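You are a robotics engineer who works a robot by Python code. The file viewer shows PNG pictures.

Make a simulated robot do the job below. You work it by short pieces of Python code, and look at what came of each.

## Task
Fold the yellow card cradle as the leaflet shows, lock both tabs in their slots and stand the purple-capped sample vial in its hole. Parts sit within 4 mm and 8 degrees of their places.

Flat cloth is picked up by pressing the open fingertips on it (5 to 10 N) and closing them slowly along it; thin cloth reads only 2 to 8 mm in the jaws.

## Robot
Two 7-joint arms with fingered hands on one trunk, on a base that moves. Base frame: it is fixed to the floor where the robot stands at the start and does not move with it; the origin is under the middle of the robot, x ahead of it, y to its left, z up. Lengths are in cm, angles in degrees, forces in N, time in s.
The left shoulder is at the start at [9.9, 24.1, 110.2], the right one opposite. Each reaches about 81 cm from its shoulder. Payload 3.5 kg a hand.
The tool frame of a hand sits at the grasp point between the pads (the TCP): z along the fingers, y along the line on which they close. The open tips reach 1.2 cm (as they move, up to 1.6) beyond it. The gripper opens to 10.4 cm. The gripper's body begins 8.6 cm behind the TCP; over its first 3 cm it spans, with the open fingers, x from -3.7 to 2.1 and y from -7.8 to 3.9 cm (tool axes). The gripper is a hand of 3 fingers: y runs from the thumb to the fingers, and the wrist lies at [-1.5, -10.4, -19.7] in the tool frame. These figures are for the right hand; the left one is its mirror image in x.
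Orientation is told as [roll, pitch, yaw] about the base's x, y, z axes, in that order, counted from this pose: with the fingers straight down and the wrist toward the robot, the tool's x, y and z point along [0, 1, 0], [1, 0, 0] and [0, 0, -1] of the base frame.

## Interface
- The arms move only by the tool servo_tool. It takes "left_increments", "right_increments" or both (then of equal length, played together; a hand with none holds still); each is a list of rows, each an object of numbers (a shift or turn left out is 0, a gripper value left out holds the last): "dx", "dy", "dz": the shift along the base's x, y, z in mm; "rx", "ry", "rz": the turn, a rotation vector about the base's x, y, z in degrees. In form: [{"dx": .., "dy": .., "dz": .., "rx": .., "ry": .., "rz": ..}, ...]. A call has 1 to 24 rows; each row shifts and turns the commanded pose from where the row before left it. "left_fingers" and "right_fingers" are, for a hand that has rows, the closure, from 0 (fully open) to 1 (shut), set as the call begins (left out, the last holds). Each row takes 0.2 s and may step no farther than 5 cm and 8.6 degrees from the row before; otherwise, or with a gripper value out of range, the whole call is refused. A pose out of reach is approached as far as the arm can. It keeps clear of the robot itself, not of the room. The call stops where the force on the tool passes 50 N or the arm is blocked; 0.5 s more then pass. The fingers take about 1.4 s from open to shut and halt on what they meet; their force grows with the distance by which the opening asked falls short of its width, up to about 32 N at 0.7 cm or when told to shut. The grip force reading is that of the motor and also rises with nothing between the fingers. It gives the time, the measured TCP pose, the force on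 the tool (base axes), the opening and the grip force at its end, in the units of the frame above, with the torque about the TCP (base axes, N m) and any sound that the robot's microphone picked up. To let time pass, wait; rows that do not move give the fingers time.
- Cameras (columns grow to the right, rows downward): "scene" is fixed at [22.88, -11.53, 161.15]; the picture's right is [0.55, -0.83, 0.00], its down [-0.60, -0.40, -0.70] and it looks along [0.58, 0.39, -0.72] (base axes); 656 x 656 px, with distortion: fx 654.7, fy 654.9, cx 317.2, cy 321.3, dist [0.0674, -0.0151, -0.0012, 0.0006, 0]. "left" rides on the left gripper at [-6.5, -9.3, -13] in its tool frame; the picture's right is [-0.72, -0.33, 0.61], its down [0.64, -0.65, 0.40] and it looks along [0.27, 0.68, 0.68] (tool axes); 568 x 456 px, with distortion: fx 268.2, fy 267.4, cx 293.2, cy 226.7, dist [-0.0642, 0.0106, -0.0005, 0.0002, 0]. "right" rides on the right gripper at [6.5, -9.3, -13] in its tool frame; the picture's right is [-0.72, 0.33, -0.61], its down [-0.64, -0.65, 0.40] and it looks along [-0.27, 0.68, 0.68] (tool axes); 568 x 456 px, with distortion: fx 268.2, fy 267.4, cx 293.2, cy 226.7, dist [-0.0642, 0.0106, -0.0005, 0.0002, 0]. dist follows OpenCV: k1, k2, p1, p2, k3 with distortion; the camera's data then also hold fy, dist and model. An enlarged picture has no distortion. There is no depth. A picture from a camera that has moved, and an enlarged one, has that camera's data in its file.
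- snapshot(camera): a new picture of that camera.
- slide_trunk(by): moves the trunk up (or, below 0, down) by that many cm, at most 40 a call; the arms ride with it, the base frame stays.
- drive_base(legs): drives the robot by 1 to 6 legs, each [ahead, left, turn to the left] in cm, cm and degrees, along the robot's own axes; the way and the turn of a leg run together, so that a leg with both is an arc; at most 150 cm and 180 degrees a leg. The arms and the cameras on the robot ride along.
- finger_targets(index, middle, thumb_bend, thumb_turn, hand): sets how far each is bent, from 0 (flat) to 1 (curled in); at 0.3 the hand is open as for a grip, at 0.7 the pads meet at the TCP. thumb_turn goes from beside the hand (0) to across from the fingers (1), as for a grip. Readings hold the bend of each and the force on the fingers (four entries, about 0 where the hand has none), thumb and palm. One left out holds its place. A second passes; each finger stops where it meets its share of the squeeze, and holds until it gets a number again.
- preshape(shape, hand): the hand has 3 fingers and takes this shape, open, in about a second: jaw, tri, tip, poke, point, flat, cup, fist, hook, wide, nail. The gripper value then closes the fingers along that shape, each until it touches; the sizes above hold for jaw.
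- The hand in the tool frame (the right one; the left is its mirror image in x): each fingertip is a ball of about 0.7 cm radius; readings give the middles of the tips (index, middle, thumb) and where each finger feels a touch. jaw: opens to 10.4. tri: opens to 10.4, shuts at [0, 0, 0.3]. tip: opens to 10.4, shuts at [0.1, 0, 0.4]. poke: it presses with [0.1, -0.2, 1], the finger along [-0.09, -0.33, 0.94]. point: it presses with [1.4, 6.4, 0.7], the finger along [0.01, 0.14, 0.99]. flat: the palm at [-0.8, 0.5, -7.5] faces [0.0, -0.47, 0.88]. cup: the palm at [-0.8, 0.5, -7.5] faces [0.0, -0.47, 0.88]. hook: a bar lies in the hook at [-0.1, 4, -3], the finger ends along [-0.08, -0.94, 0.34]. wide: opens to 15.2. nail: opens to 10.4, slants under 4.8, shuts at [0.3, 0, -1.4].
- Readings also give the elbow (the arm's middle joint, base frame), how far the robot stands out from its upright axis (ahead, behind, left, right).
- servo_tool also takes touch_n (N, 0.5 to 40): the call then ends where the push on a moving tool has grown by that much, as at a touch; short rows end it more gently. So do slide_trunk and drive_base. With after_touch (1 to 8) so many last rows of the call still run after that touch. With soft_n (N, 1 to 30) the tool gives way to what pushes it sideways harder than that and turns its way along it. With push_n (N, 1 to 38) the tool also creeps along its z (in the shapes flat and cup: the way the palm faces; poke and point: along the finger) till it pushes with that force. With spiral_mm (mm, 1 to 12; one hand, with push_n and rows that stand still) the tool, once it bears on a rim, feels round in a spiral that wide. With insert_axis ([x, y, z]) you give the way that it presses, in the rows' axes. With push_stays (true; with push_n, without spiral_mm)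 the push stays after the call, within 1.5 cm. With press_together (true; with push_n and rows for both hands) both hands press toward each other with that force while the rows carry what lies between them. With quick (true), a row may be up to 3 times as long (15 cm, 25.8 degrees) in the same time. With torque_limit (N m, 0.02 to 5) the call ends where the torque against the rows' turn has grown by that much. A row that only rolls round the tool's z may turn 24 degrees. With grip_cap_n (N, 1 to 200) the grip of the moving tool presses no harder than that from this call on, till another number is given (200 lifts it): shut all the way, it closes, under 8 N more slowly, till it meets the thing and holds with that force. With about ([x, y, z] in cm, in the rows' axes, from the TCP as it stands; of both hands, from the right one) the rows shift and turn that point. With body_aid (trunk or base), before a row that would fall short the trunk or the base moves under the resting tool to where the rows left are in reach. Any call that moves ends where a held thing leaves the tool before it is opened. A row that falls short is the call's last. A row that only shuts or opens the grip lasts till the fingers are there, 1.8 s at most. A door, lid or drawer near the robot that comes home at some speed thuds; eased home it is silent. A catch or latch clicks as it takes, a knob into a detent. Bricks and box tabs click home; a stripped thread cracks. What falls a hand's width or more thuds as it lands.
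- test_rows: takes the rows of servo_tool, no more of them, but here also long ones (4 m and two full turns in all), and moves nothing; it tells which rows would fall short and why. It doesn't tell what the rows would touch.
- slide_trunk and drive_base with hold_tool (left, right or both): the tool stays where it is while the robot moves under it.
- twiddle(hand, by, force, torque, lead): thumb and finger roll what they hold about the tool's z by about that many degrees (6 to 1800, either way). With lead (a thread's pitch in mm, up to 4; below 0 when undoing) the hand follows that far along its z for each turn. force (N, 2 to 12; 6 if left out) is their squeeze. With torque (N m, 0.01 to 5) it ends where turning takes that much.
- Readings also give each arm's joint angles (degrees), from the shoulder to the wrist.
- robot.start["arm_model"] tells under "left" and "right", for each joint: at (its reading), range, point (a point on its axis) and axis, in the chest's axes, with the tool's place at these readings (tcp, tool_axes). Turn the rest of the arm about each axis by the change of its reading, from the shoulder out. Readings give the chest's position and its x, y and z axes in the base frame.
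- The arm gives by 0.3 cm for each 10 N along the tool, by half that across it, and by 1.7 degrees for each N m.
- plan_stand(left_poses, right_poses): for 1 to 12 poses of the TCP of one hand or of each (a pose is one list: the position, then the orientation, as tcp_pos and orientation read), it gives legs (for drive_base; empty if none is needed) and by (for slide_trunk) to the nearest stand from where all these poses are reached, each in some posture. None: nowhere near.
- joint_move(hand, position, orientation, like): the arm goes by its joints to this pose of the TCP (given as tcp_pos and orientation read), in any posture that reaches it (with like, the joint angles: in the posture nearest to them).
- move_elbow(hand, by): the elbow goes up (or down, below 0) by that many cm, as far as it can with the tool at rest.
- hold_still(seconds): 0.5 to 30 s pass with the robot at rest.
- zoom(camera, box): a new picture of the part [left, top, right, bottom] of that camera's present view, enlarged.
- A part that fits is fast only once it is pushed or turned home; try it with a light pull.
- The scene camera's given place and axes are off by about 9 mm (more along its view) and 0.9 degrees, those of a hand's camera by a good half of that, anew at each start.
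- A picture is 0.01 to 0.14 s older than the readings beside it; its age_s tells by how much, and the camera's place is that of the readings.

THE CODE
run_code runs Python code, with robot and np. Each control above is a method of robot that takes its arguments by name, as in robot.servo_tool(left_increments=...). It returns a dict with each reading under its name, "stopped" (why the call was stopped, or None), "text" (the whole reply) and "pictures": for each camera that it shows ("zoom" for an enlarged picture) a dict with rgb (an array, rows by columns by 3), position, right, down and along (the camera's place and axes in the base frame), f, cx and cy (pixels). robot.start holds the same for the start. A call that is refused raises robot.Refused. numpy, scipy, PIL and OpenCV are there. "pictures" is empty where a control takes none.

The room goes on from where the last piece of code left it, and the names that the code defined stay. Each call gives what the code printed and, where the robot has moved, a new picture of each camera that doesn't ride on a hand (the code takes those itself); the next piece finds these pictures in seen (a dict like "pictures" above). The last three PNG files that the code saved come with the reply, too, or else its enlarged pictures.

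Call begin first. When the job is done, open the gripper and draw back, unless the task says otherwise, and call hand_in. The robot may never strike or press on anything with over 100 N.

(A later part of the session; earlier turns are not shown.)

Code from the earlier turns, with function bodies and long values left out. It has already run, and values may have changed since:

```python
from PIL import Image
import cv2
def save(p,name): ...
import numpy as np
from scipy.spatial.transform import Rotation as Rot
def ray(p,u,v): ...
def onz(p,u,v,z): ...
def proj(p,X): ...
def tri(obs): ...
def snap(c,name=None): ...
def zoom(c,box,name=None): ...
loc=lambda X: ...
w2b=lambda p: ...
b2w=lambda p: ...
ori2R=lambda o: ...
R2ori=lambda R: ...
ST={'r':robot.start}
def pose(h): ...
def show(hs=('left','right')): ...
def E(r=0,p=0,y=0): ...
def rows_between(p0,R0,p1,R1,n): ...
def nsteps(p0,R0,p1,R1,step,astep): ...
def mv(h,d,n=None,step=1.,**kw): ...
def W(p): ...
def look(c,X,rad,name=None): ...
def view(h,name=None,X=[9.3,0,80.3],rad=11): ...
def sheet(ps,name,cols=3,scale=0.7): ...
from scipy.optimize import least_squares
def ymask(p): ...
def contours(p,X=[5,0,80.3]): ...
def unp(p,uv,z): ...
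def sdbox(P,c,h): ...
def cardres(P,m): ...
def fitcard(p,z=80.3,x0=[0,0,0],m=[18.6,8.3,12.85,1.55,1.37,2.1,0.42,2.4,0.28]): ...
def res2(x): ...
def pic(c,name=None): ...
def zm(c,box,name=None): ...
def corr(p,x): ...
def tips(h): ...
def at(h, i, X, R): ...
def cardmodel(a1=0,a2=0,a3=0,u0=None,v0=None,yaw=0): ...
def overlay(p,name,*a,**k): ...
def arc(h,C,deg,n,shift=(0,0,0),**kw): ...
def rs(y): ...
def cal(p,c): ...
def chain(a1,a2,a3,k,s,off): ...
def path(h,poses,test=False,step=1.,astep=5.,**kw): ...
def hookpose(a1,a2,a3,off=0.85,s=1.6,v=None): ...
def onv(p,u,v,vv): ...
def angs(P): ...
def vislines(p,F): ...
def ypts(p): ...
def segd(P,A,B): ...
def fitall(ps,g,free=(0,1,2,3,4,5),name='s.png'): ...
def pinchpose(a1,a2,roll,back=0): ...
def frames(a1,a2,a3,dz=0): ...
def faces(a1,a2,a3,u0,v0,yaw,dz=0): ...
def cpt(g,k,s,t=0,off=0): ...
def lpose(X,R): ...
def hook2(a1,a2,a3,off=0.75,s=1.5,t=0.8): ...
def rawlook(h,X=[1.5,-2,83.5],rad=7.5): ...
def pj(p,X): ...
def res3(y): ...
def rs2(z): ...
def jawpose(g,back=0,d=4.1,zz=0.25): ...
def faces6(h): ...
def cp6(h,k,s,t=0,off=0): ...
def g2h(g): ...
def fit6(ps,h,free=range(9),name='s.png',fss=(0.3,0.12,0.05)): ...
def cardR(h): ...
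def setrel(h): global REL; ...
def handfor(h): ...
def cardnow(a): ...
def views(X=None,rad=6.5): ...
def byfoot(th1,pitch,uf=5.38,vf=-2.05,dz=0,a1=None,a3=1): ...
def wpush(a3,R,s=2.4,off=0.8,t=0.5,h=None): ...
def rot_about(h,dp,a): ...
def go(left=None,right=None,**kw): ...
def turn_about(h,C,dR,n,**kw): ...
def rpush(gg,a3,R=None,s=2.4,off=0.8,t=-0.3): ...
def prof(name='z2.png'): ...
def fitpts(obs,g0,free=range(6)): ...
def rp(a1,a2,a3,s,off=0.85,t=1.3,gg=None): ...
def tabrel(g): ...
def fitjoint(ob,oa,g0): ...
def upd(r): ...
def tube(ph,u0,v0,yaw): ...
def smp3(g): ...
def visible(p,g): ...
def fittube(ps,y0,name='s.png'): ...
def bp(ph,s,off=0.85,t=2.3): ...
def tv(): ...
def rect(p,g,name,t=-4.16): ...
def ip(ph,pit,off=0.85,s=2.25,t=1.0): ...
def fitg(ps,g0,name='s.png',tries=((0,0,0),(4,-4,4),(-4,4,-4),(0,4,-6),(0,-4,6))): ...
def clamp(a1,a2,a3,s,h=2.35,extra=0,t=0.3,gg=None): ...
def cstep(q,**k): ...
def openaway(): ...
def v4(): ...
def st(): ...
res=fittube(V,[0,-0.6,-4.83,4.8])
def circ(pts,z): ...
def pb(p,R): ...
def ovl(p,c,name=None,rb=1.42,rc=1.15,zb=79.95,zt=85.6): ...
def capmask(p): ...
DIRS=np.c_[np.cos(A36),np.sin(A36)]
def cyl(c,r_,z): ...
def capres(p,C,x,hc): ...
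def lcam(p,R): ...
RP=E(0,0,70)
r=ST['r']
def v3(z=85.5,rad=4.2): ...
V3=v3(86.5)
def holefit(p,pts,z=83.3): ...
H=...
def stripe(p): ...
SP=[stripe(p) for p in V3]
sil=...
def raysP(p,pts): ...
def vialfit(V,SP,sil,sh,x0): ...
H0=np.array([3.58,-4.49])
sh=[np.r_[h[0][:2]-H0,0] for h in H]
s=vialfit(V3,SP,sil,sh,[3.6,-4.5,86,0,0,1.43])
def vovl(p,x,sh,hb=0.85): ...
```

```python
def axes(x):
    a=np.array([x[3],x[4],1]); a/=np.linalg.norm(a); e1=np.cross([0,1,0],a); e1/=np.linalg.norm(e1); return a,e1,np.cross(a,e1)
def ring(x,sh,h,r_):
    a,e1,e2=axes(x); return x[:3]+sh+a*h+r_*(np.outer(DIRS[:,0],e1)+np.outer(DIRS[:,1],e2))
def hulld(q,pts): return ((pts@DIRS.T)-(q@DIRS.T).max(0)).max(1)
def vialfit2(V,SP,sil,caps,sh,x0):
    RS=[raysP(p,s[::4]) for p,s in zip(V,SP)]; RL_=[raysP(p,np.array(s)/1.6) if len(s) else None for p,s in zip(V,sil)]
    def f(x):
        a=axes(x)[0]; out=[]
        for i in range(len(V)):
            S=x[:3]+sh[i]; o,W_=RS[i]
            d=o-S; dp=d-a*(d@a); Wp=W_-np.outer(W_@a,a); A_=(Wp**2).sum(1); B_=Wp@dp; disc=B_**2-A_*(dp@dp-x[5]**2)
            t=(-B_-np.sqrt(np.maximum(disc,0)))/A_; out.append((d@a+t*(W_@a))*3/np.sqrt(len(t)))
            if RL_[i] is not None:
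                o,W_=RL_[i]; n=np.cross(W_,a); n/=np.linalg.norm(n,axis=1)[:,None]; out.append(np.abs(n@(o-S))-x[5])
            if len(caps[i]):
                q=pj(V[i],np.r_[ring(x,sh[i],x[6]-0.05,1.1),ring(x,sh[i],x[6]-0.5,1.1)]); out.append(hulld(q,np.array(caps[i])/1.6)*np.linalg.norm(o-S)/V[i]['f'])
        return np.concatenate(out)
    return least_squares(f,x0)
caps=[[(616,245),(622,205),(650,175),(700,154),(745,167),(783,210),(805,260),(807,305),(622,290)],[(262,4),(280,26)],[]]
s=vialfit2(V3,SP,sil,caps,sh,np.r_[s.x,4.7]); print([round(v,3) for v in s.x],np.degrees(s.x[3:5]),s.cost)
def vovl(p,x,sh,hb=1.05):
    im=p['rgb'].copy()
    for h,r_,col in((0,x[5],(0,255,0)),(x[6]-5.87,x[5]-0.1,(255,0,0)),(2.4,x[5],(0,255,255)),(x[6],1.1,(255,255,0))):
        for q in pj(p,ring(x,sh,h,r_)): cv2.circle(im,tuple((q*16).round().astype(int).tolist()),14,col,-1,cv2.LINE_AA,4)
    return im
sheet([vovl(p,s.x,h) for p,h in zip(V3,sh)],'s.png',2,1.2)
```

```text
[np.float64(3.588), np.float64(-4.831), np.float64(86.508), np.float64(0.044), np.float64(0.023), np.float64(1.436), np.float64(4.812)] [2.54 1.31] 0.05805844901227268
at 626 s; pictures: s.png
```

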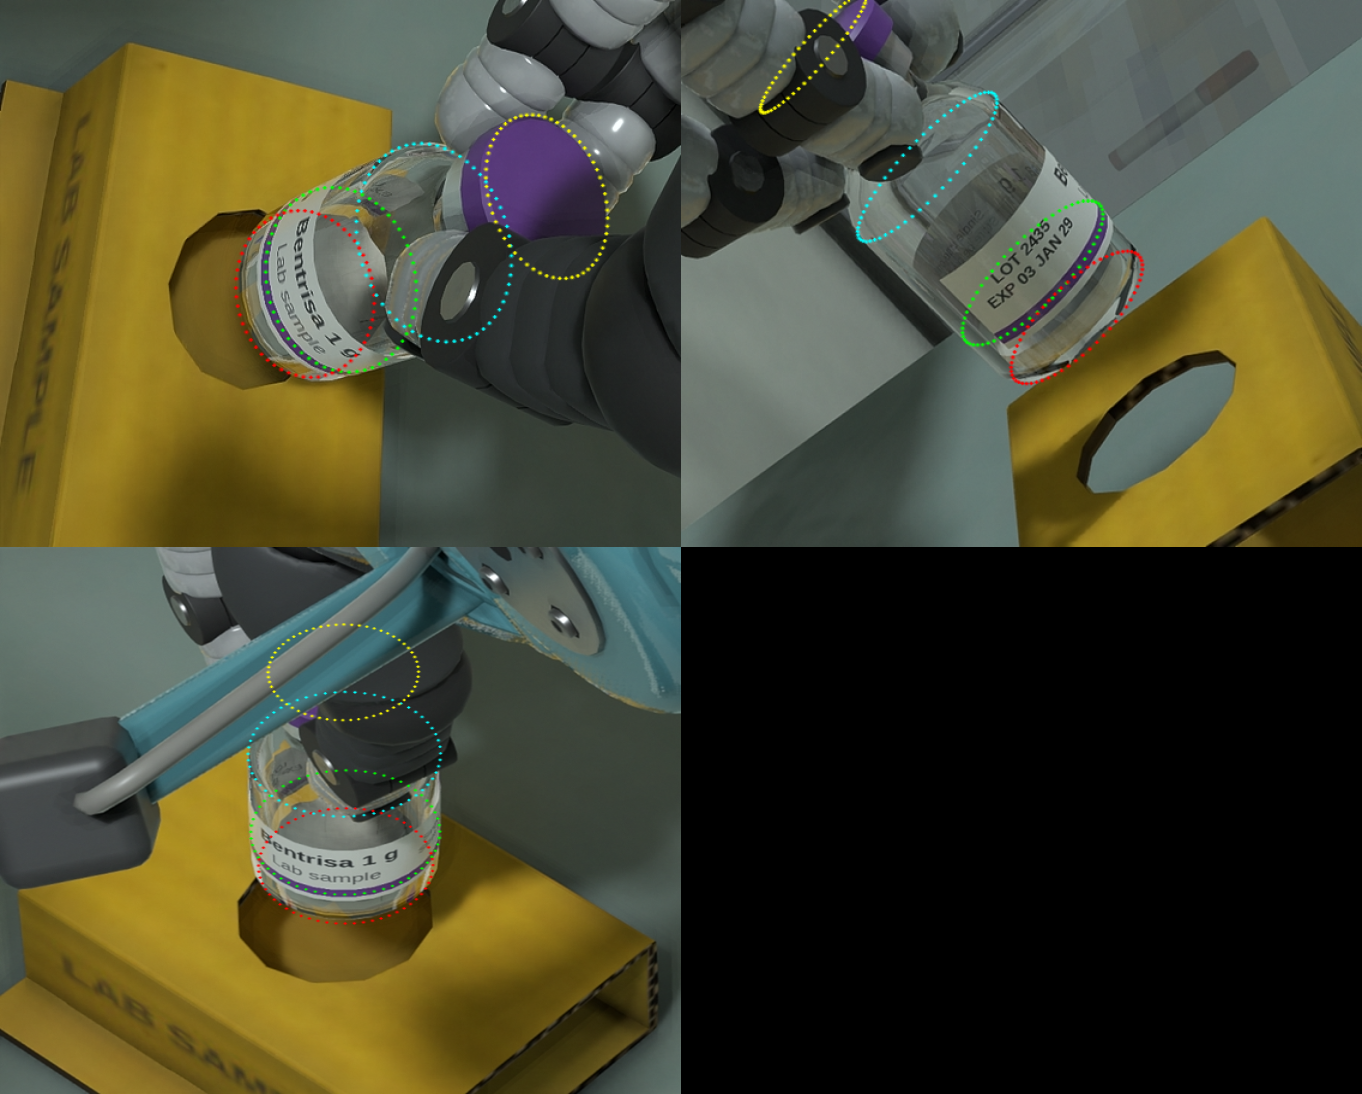

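```python
x=s.x.copy(); x[4]=0.018
a=axes(x)[0]; rv=np.cross(a,[0,0,1]); dR=Rot.from_rotvec(rv).as_matrix()
p0,R0=pose('right'); S=x[:3]
R1=dR@R0; rel=dR@(p0-S)   # TCP relative to the stripe centre
def vp(z,d=(0,0)): return (np.r_[H0+np.array(d),z+0.98]+rel,R1)
print(vp(83.6),R2ori(R1))
go(right=vp(85.0),step=0.4,astep=1.5)
go(right=vp(83.7),step=0.35)
show(['right'])
V3=v3(84.5,3.6)
for p,n in zip(V3,'abc'): Image.fromarray(cv2.resize(p['rgb'],None,fx=1.6,fy=1.6,interpolation=cv2.INTER_CUBIC)).save(n+'.png')
```

```text
(array([ 3.43, -4.25, 88.93]), array([[-0.94,  0.34,  0.04],
       [ 0.34,  0.94,  0.02],
       [-0.03,  0.03, -1.  ]])) [-1.94 -1.63 70.26]
right p [ 3.42 -4.3  89.19] ori [-2.   -1.4  70.33] F [-0.21 -0.37 -0.9 ] w 1.18 ff [3.5, 3.4, 0.1, 0.0, 6.7, 0.1] q [103.4, 30.7, -103.0, 114.6, 72.3, -42.2, 20.6]
   tips [array([ 3.24, -3.09, 88.82]), array([ 4.81, -3.56, 88.91]), array([ 2.93, -5.71, 88.86])]
at 628 s; pictures: scene, a.png, b.png, c.png
```

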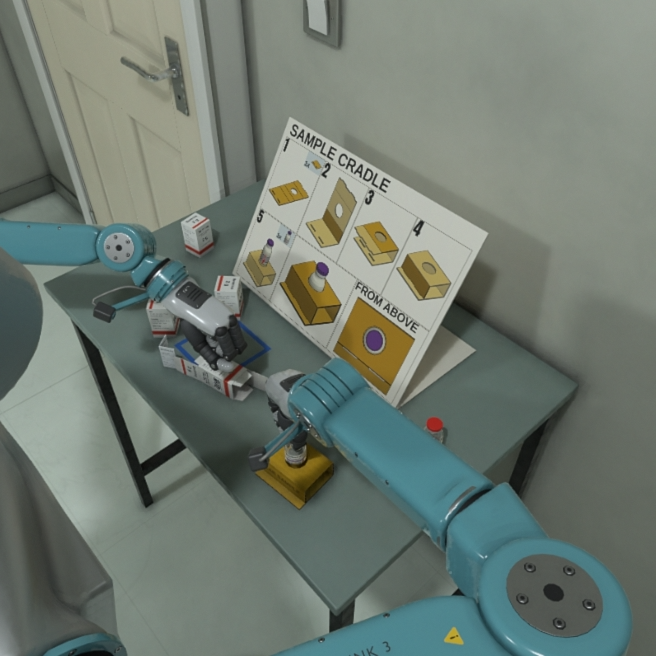

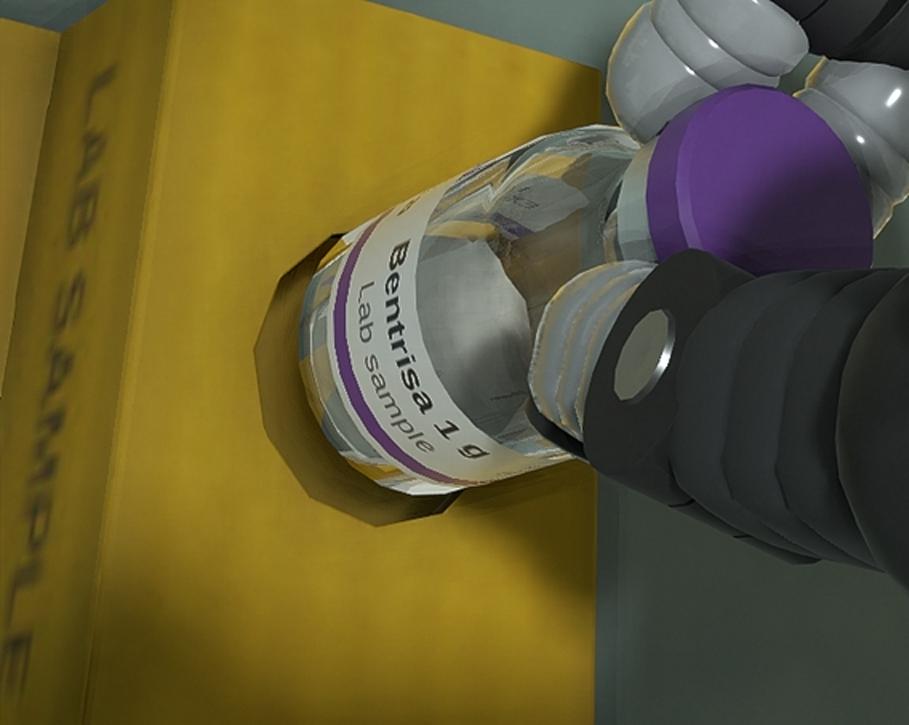

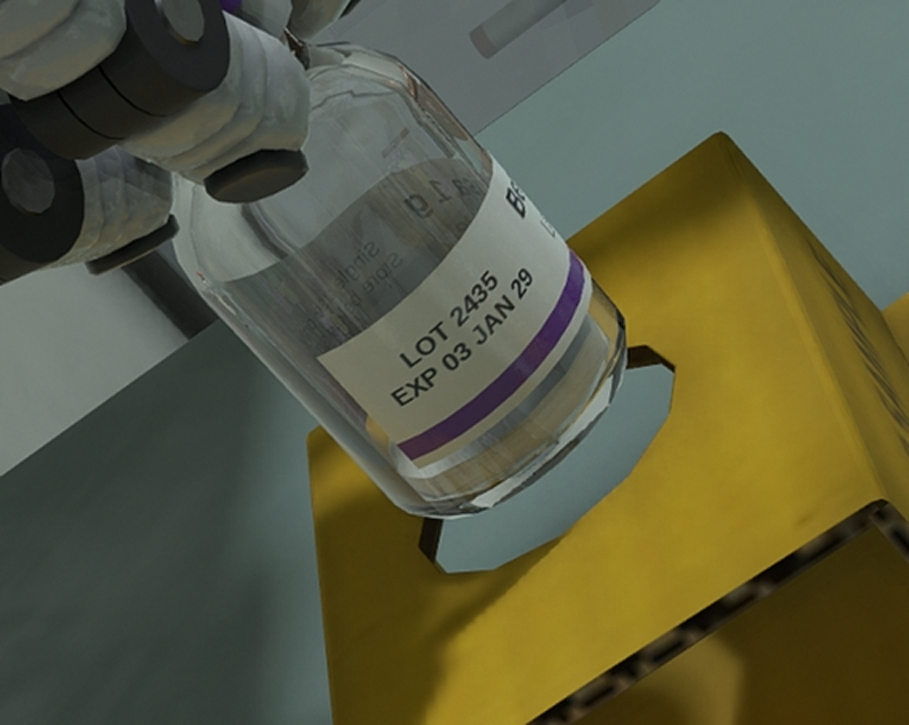

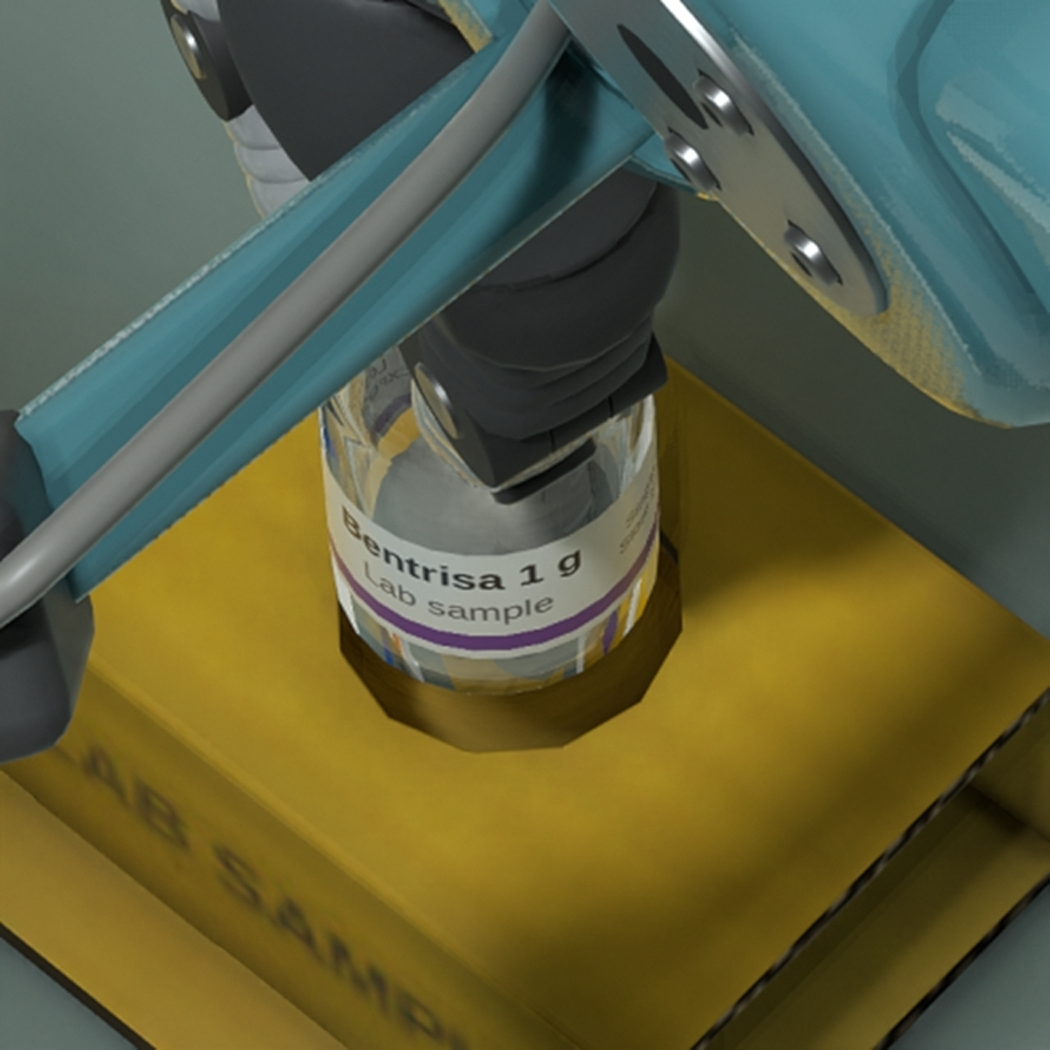

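```python
def holefit2(p,pts,z=83.3,r_=1.565):
    P=np.array([onz(p,u/1.6,v/1.6,z) for u,v in pts])[:,:2]
    s=least_squares(lambda x:np.linalg.norm(P-x[:2],axis=1)-r_,P.mean(0)+[0.3,0]); return s.x,np.round(s.fun,2)
H=[holefit2(V3[0],[(332,234),(279,278),(253,350),(264,430),(309,496),(377,526),(443,513)]),
   holefit2(V3[1],[(447,573),(494,570),(672,411),(675,369),(650,346),(418,546)]),
   holefit2(V3[2],[(340,649),(387,715),(469,752),(562,746),(641,700),(682,628),(677,551)])]
for h in H: print(h)
sh=[np.r_[h[0][:2]-H0,0] for h in H]
SP=[stripe(p) for p in V3]; print([len(s) for s in SP])
sil=[[(390,207),(447,180),(500,157),(520,476),(570,461)],[(215,313),(270,372),(330,437),(380,490),(440,104),(494,158),(570,244),(615,303)],[(321,430),(326,500),(331,560),(656,410),(659,480),(659,540)]]
caps=[[(647,180),(657,138),(695,102),(748,85),(800,101),(845,148),(869,205),(873,255),(652,240)],[],[]]
s=vialfit2(V3,SP,sil,caps,sh,[3.58,-4.49,84.8,0,0,1.436,4.8]); print([round(float(v),3) for v in s.x],np.degrees(s.x[3:5]),s.cost,H0)
sheet([vovl(p,s.x,h) for p,h in zip(V3,sh)],'s.png',2,1.2)
```

```text
(array([ 3.46, -4.47]), array([-0.  , -0.  ,  0.01,  0.  , -0.  , -0.01,  0.01]))
(array([ 3.33, -3.96]), array([-0.04, -0.01,  0.03, -0.02, -0.03,  0.01]))
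(array([ 3.49, -4.37]), array([-0.01, -0.  ,  0.01, -0.  , -0.  , -0.  ,  0.  ]))
[803, 1590, 983]
[3.491, -4.439, 84.9, 0.003, 0.011, 1.446, 4.763] [0.17 0.63] 0.04047055494353281 [ 3.58 -4.49]
at 628 s; pictures: s.png
```

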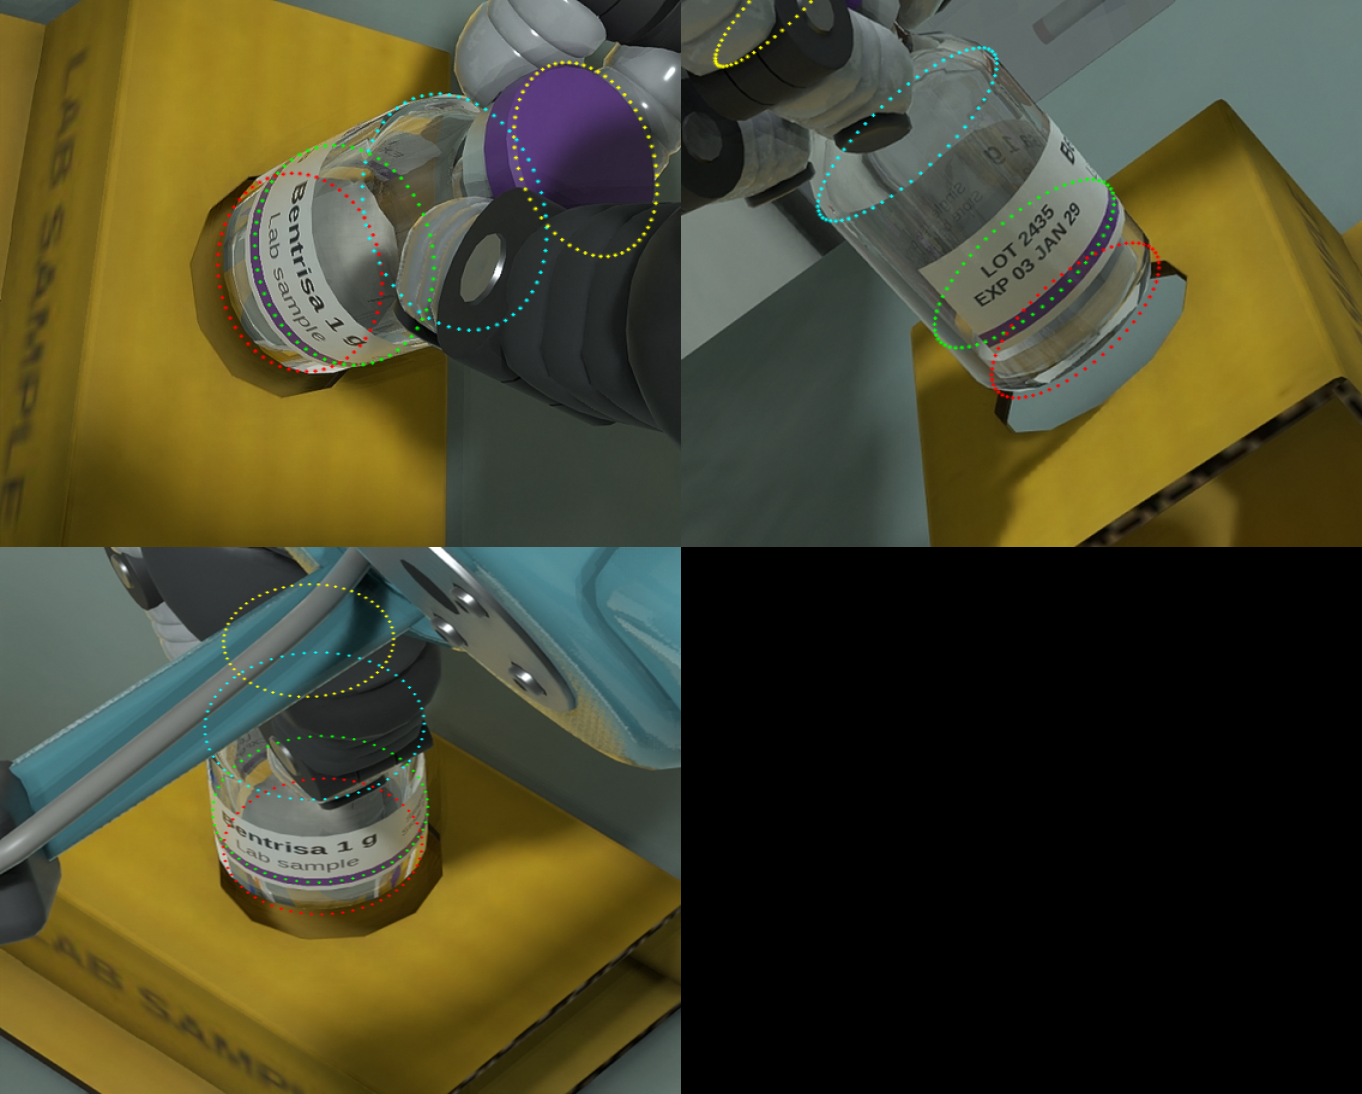

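```python
mv('right',[0.09,-0.05,-0.3],n=3); show(['right'])
r=mv('right',[0,0,-0.8],n=8,touch_n=3); show(['right'])
V3=v3(84.2,3.8); sheet(V3,'s.png',2,1.2)
```

```text
right p [ 3.47 -4.11 88.89] ori [-2.   -1.4  70.33] F [-0.89 -0.54 -0.2 ] w 1.18 ff [3.4, 3.2, 0.0, 0.0, 6.8, 0.0] q [103.1, 30.7, -103.2, 114.4, 72.0, -41.9, 20.4]
   tips [array([ 3.29, -2.9 , 88.52]), array([ 4.86, -3.37, 88.61]), array([ 2.99, -5.52, 88.56])]
right p [ 3.59 -4.16 88.02] ori [-2.   -1.4  70.33] F [ 0.2  -0.36 -0.2 ] w 1.12 ff [4.4, 4.5, 0.1, 0.0, 7.2, 0.0] q [101.9, 30.5, -103.6, 113.8, 70.7, -41.3, 20.5]
   tips [array([ 3.42, -2.85, 87.73]), array([ 4.98, -3.43, 87.74]), array([ 3.1 , -5.57, 87.69])]
at 631 s; pictures: scene, s.png
```

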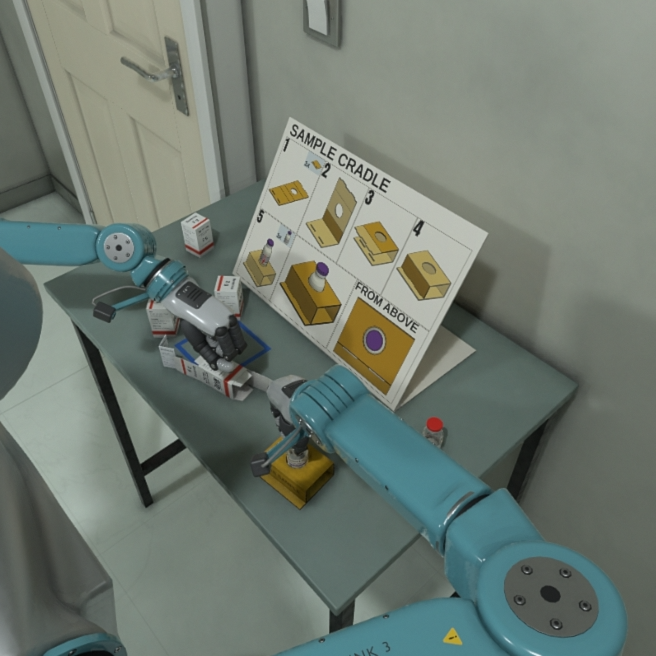

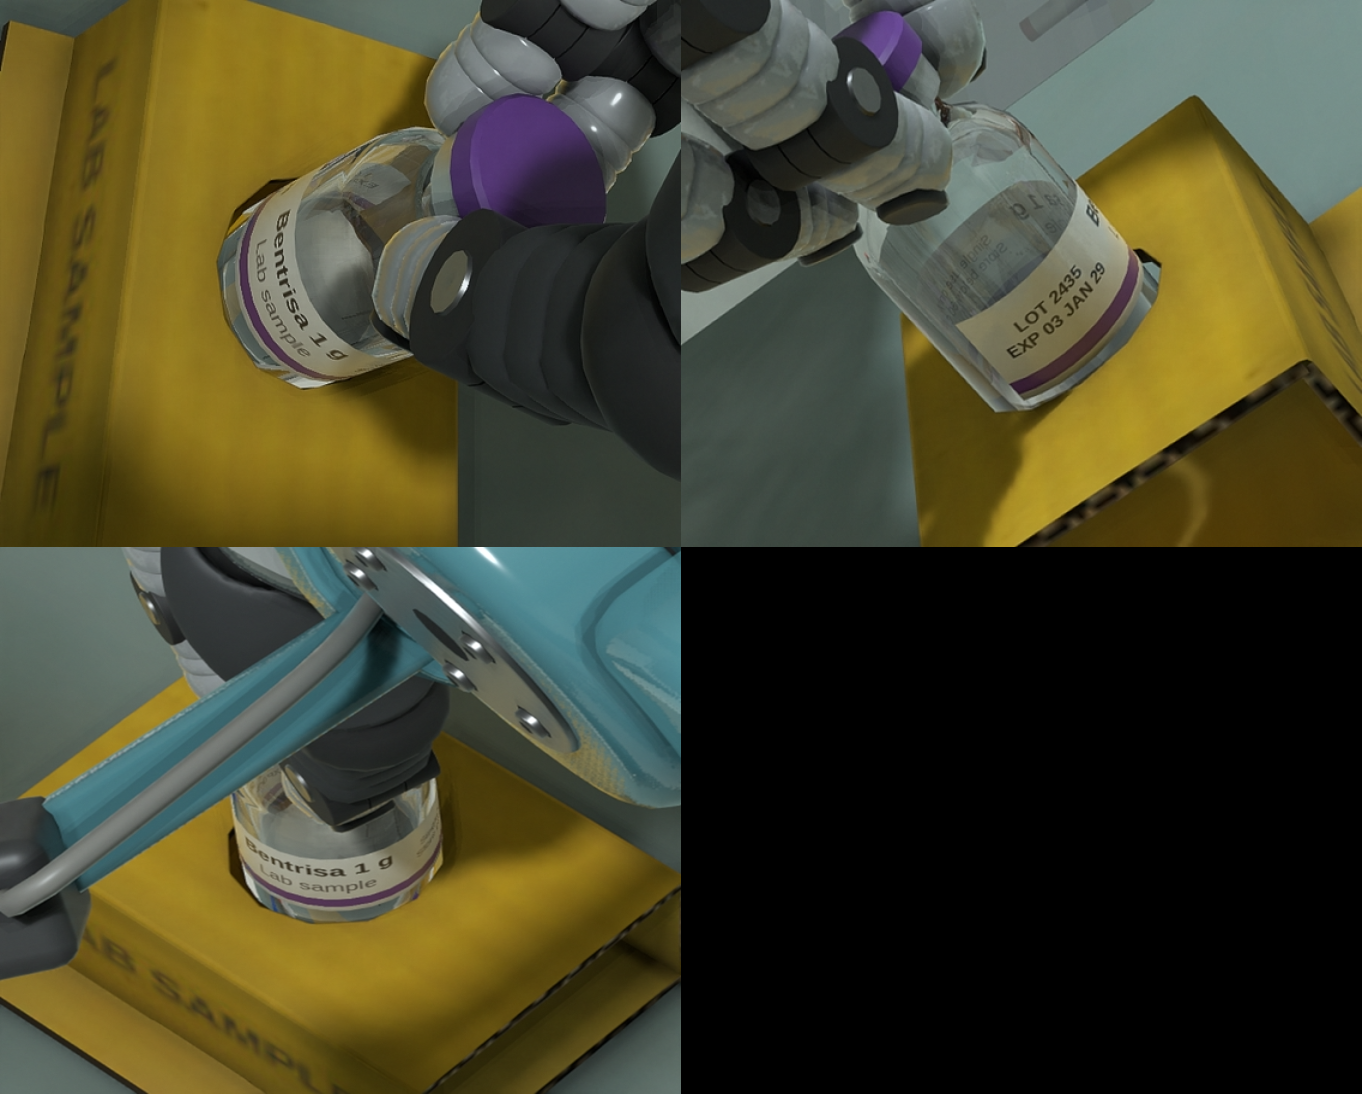

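```python
r=mv('right',[-0.05,0,-2.1],n=10,touch_n=3); show(['right'])
if not r['stopped']:
    r=mv('right',[0,0,-0.8],n=16,touch_n=2.5); show(['right'])
r=upd(robot.hold_still(seconds=0.6)); show(['right']); print(r['right_fingertips'],r.get('right_touch'))
V3=v3(83.2,4.6); sheet(V3,'s.png',2,1.2)
```

```text
right p [ 3.42 -4.14 85.92] ori [-2.   -1.3  70.33] F [ 0.9  -0.69 -0.8 ] w 1.12 ff [4.4, 4.5, 0.1, 0.1, 7.2, 0.0] q [99.1, 30.1, -104.5, 112.9, 67.1, -40.3, 21.3]
   tips [array([ 3.25, -2.83, 85.63]), array([ 4.81, -3.41, 85.63]), array([ 2.93, -5.55, 85.6 ])]
STOPPED: stopped in row 8 (right hand): the force on the tool changed by as much as was asked; the commanded pose now lies on the row's line, as far along as the tool got
right p [ 3.43 -4.24 85.75] ori [-2.   -1.4  70.33] F [-0.08  0.29  1.1 ] w 1.13 ff [4.5, 4.7, 0.0, 0.1, 7.4, 0.1] q [98.8, 30.1, -104.6, 112.8, 66.8, -40.2, 21.3]
   tips [array([ 3.26, -2.93, 85.46]), array([ 4.82, -3.51, 85.47]), array([ 2.95, -5.65, 85.42])]
right p [ 3.44 -4.24 85.75] ori [-2.   -1.4  70.33] F [ 0.15 -0.58  0.2 ] w 1.13 ff [4.4, 4.6, 0.0, 0.0, 7.5, 0.1] q [98.8, 30.1, -104.5, 112.8, 66.8, -40.2, 21.3]
   tips [array([ 3.27, -2.93, 85.46]), array([ 4.83, -3.51, 85.47]), array([ 2.96, -5.65, 85.42])]
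[[0.61, 1.17, 0.3], [-1.05, 1.15, 0.35], [-0.01, -1.5, 0.29]] [[0.29, 0.76, 0.28], [-0.82, 0.78, 0.47], [-0.17, -1.04, 0.19]]
at 636 s; pictures: scene, s.png
```

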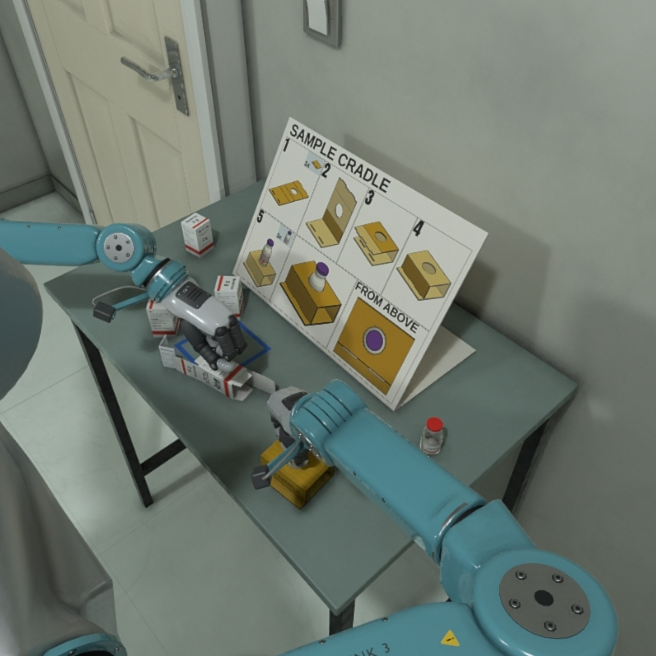

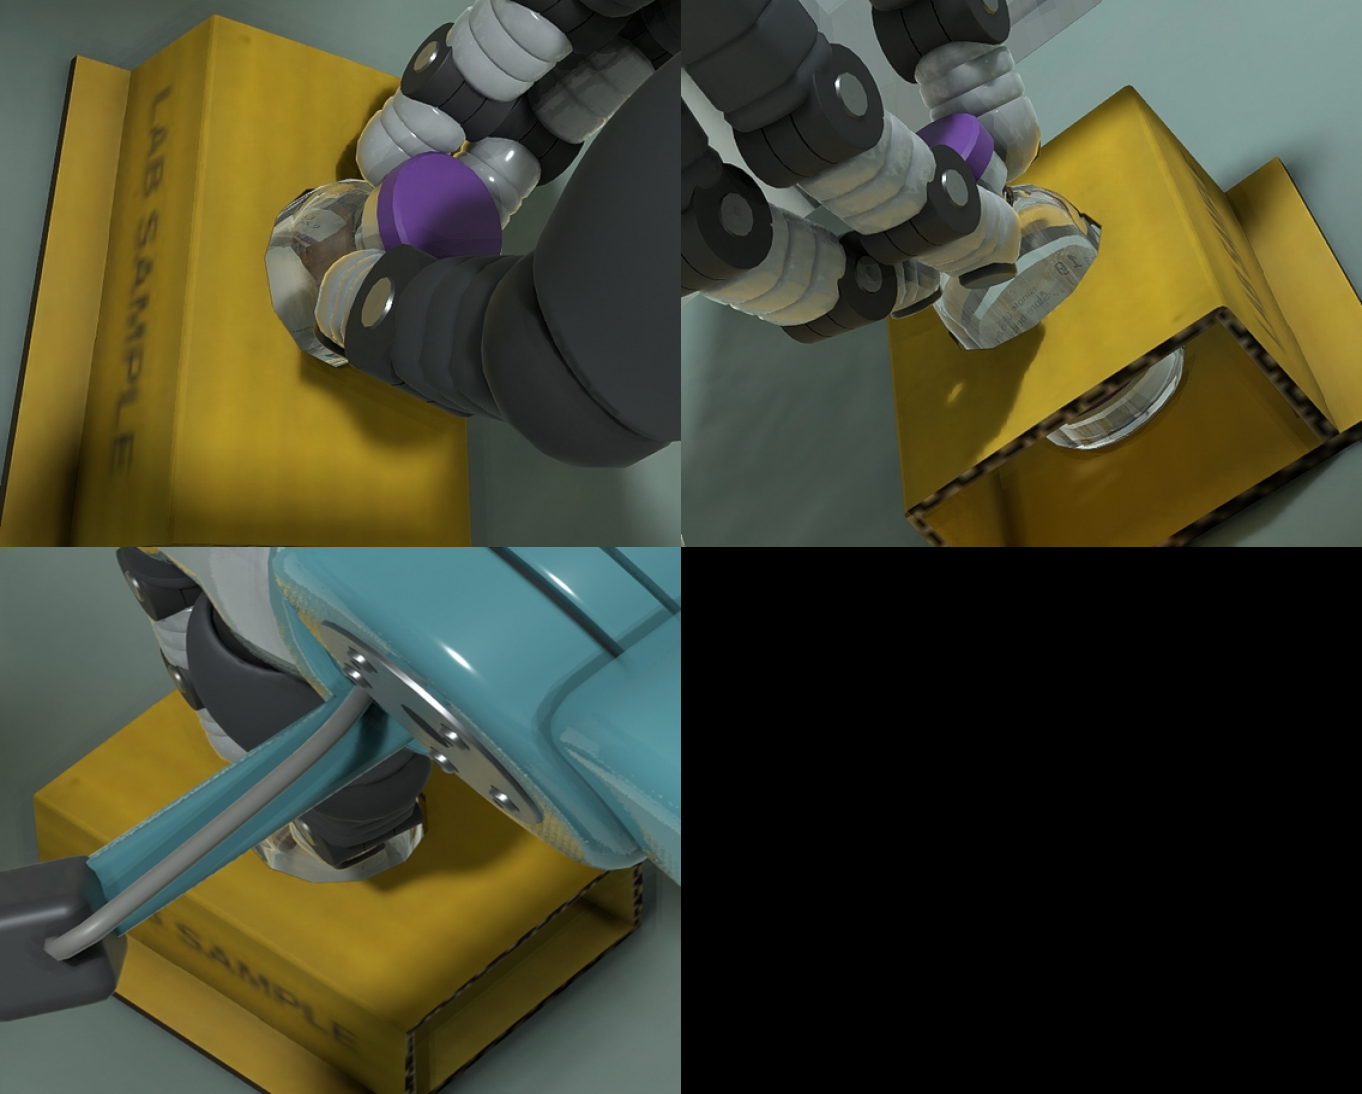

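```python
r=mv('right',[0,0,-0.08],n=2); r=upd(robot.hold_still(seconds=0.6)); show(['right'])
r=upd(robot.servo_tool(right_increments=[dict(dx=0)]*5,right_fingers=0.78)); show(['right'])
r=upd(robot.servo_tool(right_increments=[dict(dx=0)]*5,right_fingers=0.55)); show(['right'])
if r['right_width']>3.5:
    r=mv('right',[0,0,5],step=0.7); show(['right'])
V3=v3(83.2,4.8); sheet(V3,'s.png',2,1.2)
```

```text
right p [ 3.44 -4.25 85.72] ori [-2.2  -1.4  70.23] F [ 0.59 -0.67  2.3 ] w 1.13 ff [4.4, 4.7, 0.1, 0.0, 7.7, 0.0] q [98.7, 30.1, -104.6, 112.8, 66.7, -40.1, 21.3]
   tips [array([ 3.29, -2.99, 85.31]), array([ 4.84, -3.52, 85.44]), array([ 2.96, -5.66, 85.39])]
right p [ 3.52 -4.22 85.64] ori [-2.1  -1.4  70.23] F [ 0.25 -0.56  0.1 ] w 2.1 ff [0.1, 0.0, 0.1, 0.0, 0.0, 0.0] q [98.6, 30.2, -104.6, 112.8, 66.7, -40.1, 21.2]
   tips [array([ 3.59, -2.19, 85.24]), array([ 5.21, -2.86, 85.3 ]), array([ 2.89, -5.96, 85.31])]
right p [ 3.52 -4.22 85.63] ori [-2.1  -1.4  70.23] F [ 0.46 -0.19  1.  ] w 4.47 ff [0.1, 0.0, 0.0, 0.0, 0.0, 0.0] q [98.6, 30.2, -104.6, 112.8, 66.7, -40.1, 21.2]
   tips [array([ 4.  , -1.09, 85.31]), array([ 5.61, -1.81, 85.3 ]), array([ 2.51, -7.13, 85.21])]
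right p [ 3.37 -4.41 90.48] ori [-2.1  -1.4  70.23] F [ 0.23 -0.87  0.2 ] w 4.47 ff [0.0, 0.1, 0.0, 0.0, 0.0, 0.1] q [104.0, 31.2, -100.9, 114.9, 74.5, -44.0, 19.4]
   tips [array([ 3.85, -1.28, 90.16]), array([ 5.47, -2.  , 90.15]), array([ 2.32, -7.3 , 90.14])]
at 643 s; pictures: scene, s.png
```

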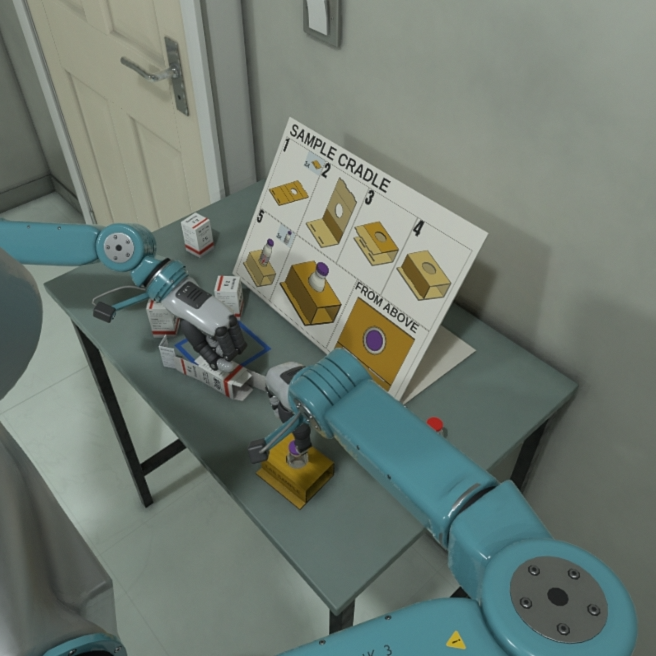

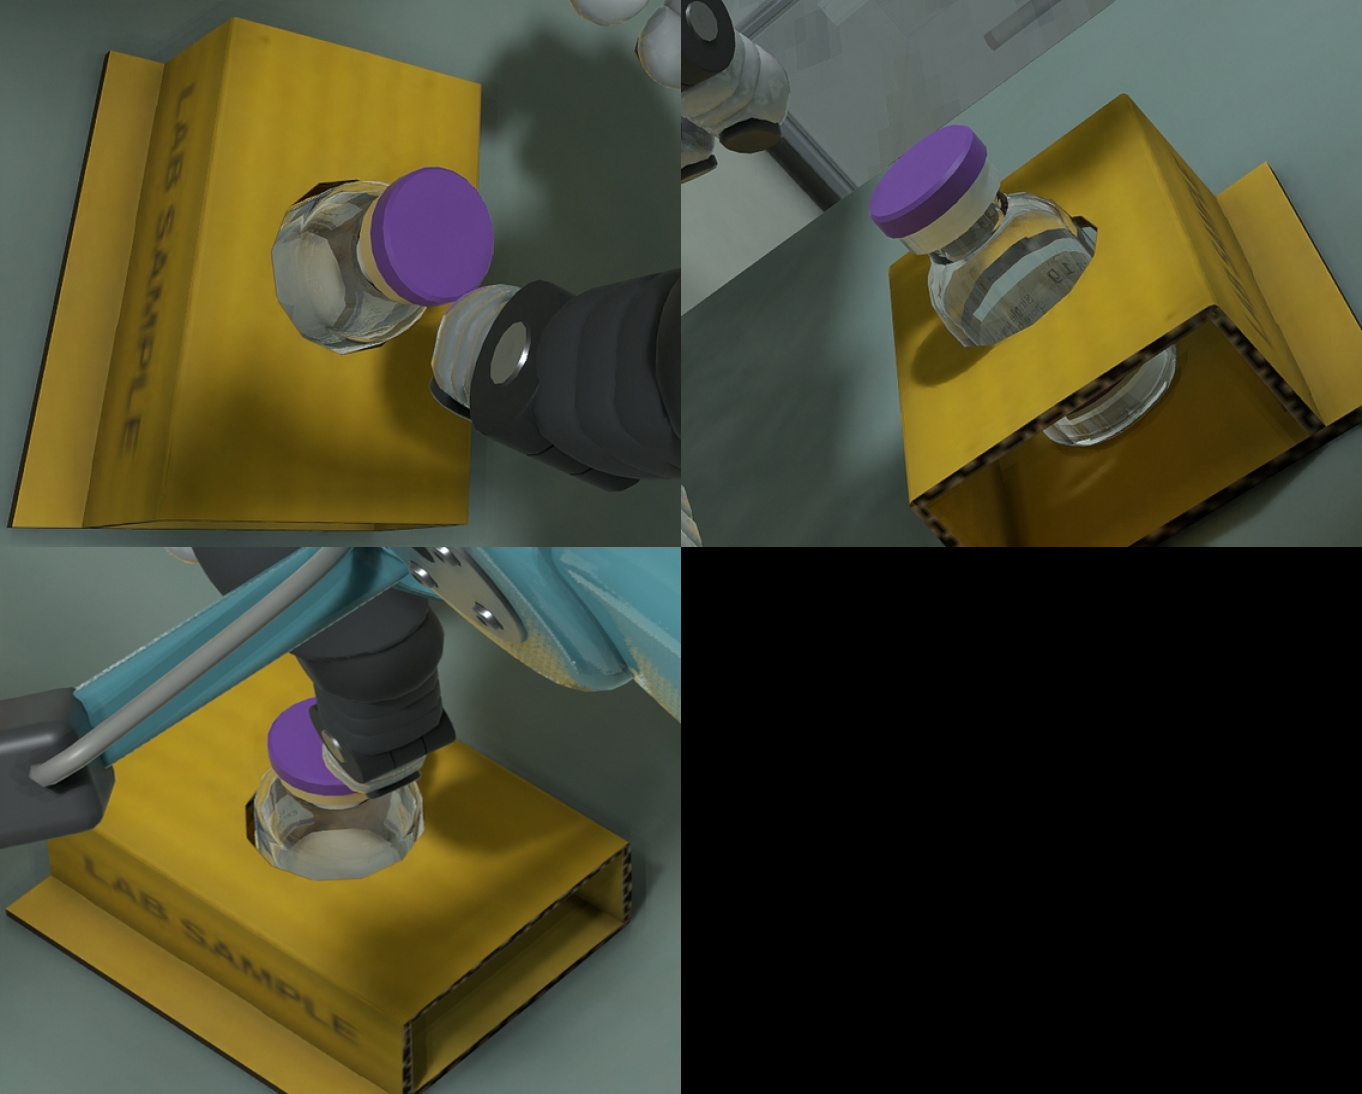

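```python
mv('right',[0,0,4],step=1.5)
go(right=([6,-17,94],E(-5,-20,80)),step=2.)
go(right=([7,-17,90],E(-5,-24,85)),step=1.5)
upd(robot.hold_still(seconds=3))
show()
V3=[look('right',[3.3,-5.5,82.6],5.6),look('left',[3.4,-4.0,82.8],5.2),look('scene',[3,-4.7,82.8],6.5)]
rs=fittube([V3[2],V3[0],V3[1]],list(res),'t.png')
GT=tube(*rs); print('hole',cpt(GT,2,2.8))
for p in V3:
    try:
        C=capmask(p); s_=least_squares(lambda x:capres(p,C,np.r_[x,86.05,1.1],0.5),[3.5,-4.5]); print('cap',s_.x,np.sqrt(np.mean(s_.fun**2)))
    except Exception as e: print(e)
rect(V3[0],GT,'r.png')
sheet(V3,'s.png',2,1.2)
```

```text
left p [ 5.07 11.06 88.47] ori [  0.2  -21.8  -72.07] F [-0.27  0.24  0.1 ] w 0.01 ff [0.1, 0.1, 0.1, 0.0, 0.0, 0.0] q [56.8, 63.6, -58.4, 114.0, 106.8, -39.4, -44.7]
   tips [array([ 3.81, 13.37, 93.66]), array([ 5.02, 13.94, 93.53]), array([ 3.55,  9.55, 91.07])]
right p [  6.83 -16.94  90.02] ori [ -4.9  -23.9   84.93] F [-0.92 -0.45 -0.3 ] w 4.47 ff [0.0, 0.1, 0.0, 0.1, 0.1, 0.0] q [79.4, 58.4, -81.8, 105.4, 127.5, -38.9, -66.6]
   tips [array([  6.51, -13.9 ,  90.89]), array([  8.25, -14.21,  90.91]), array([  6.59, -19.64,  88.53])]
lean,u0,v0,yaw [ 0.8  -0.5  -4.79  5.75] shifts [ 0.1   0.08 -0.19 -0.06  0.11 -0.09] cost 0.56
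hole [ 3.56 -4.38 83.15]
cap [ 3.81 -4.16] 1.193095018001684
cap [ 3.65 -4.48] 1.4122469613309658
cap [ 3.7  -4.31] 1.455439719426772
at 649 s; pictures: scene, t.png, r.png, s.png
```

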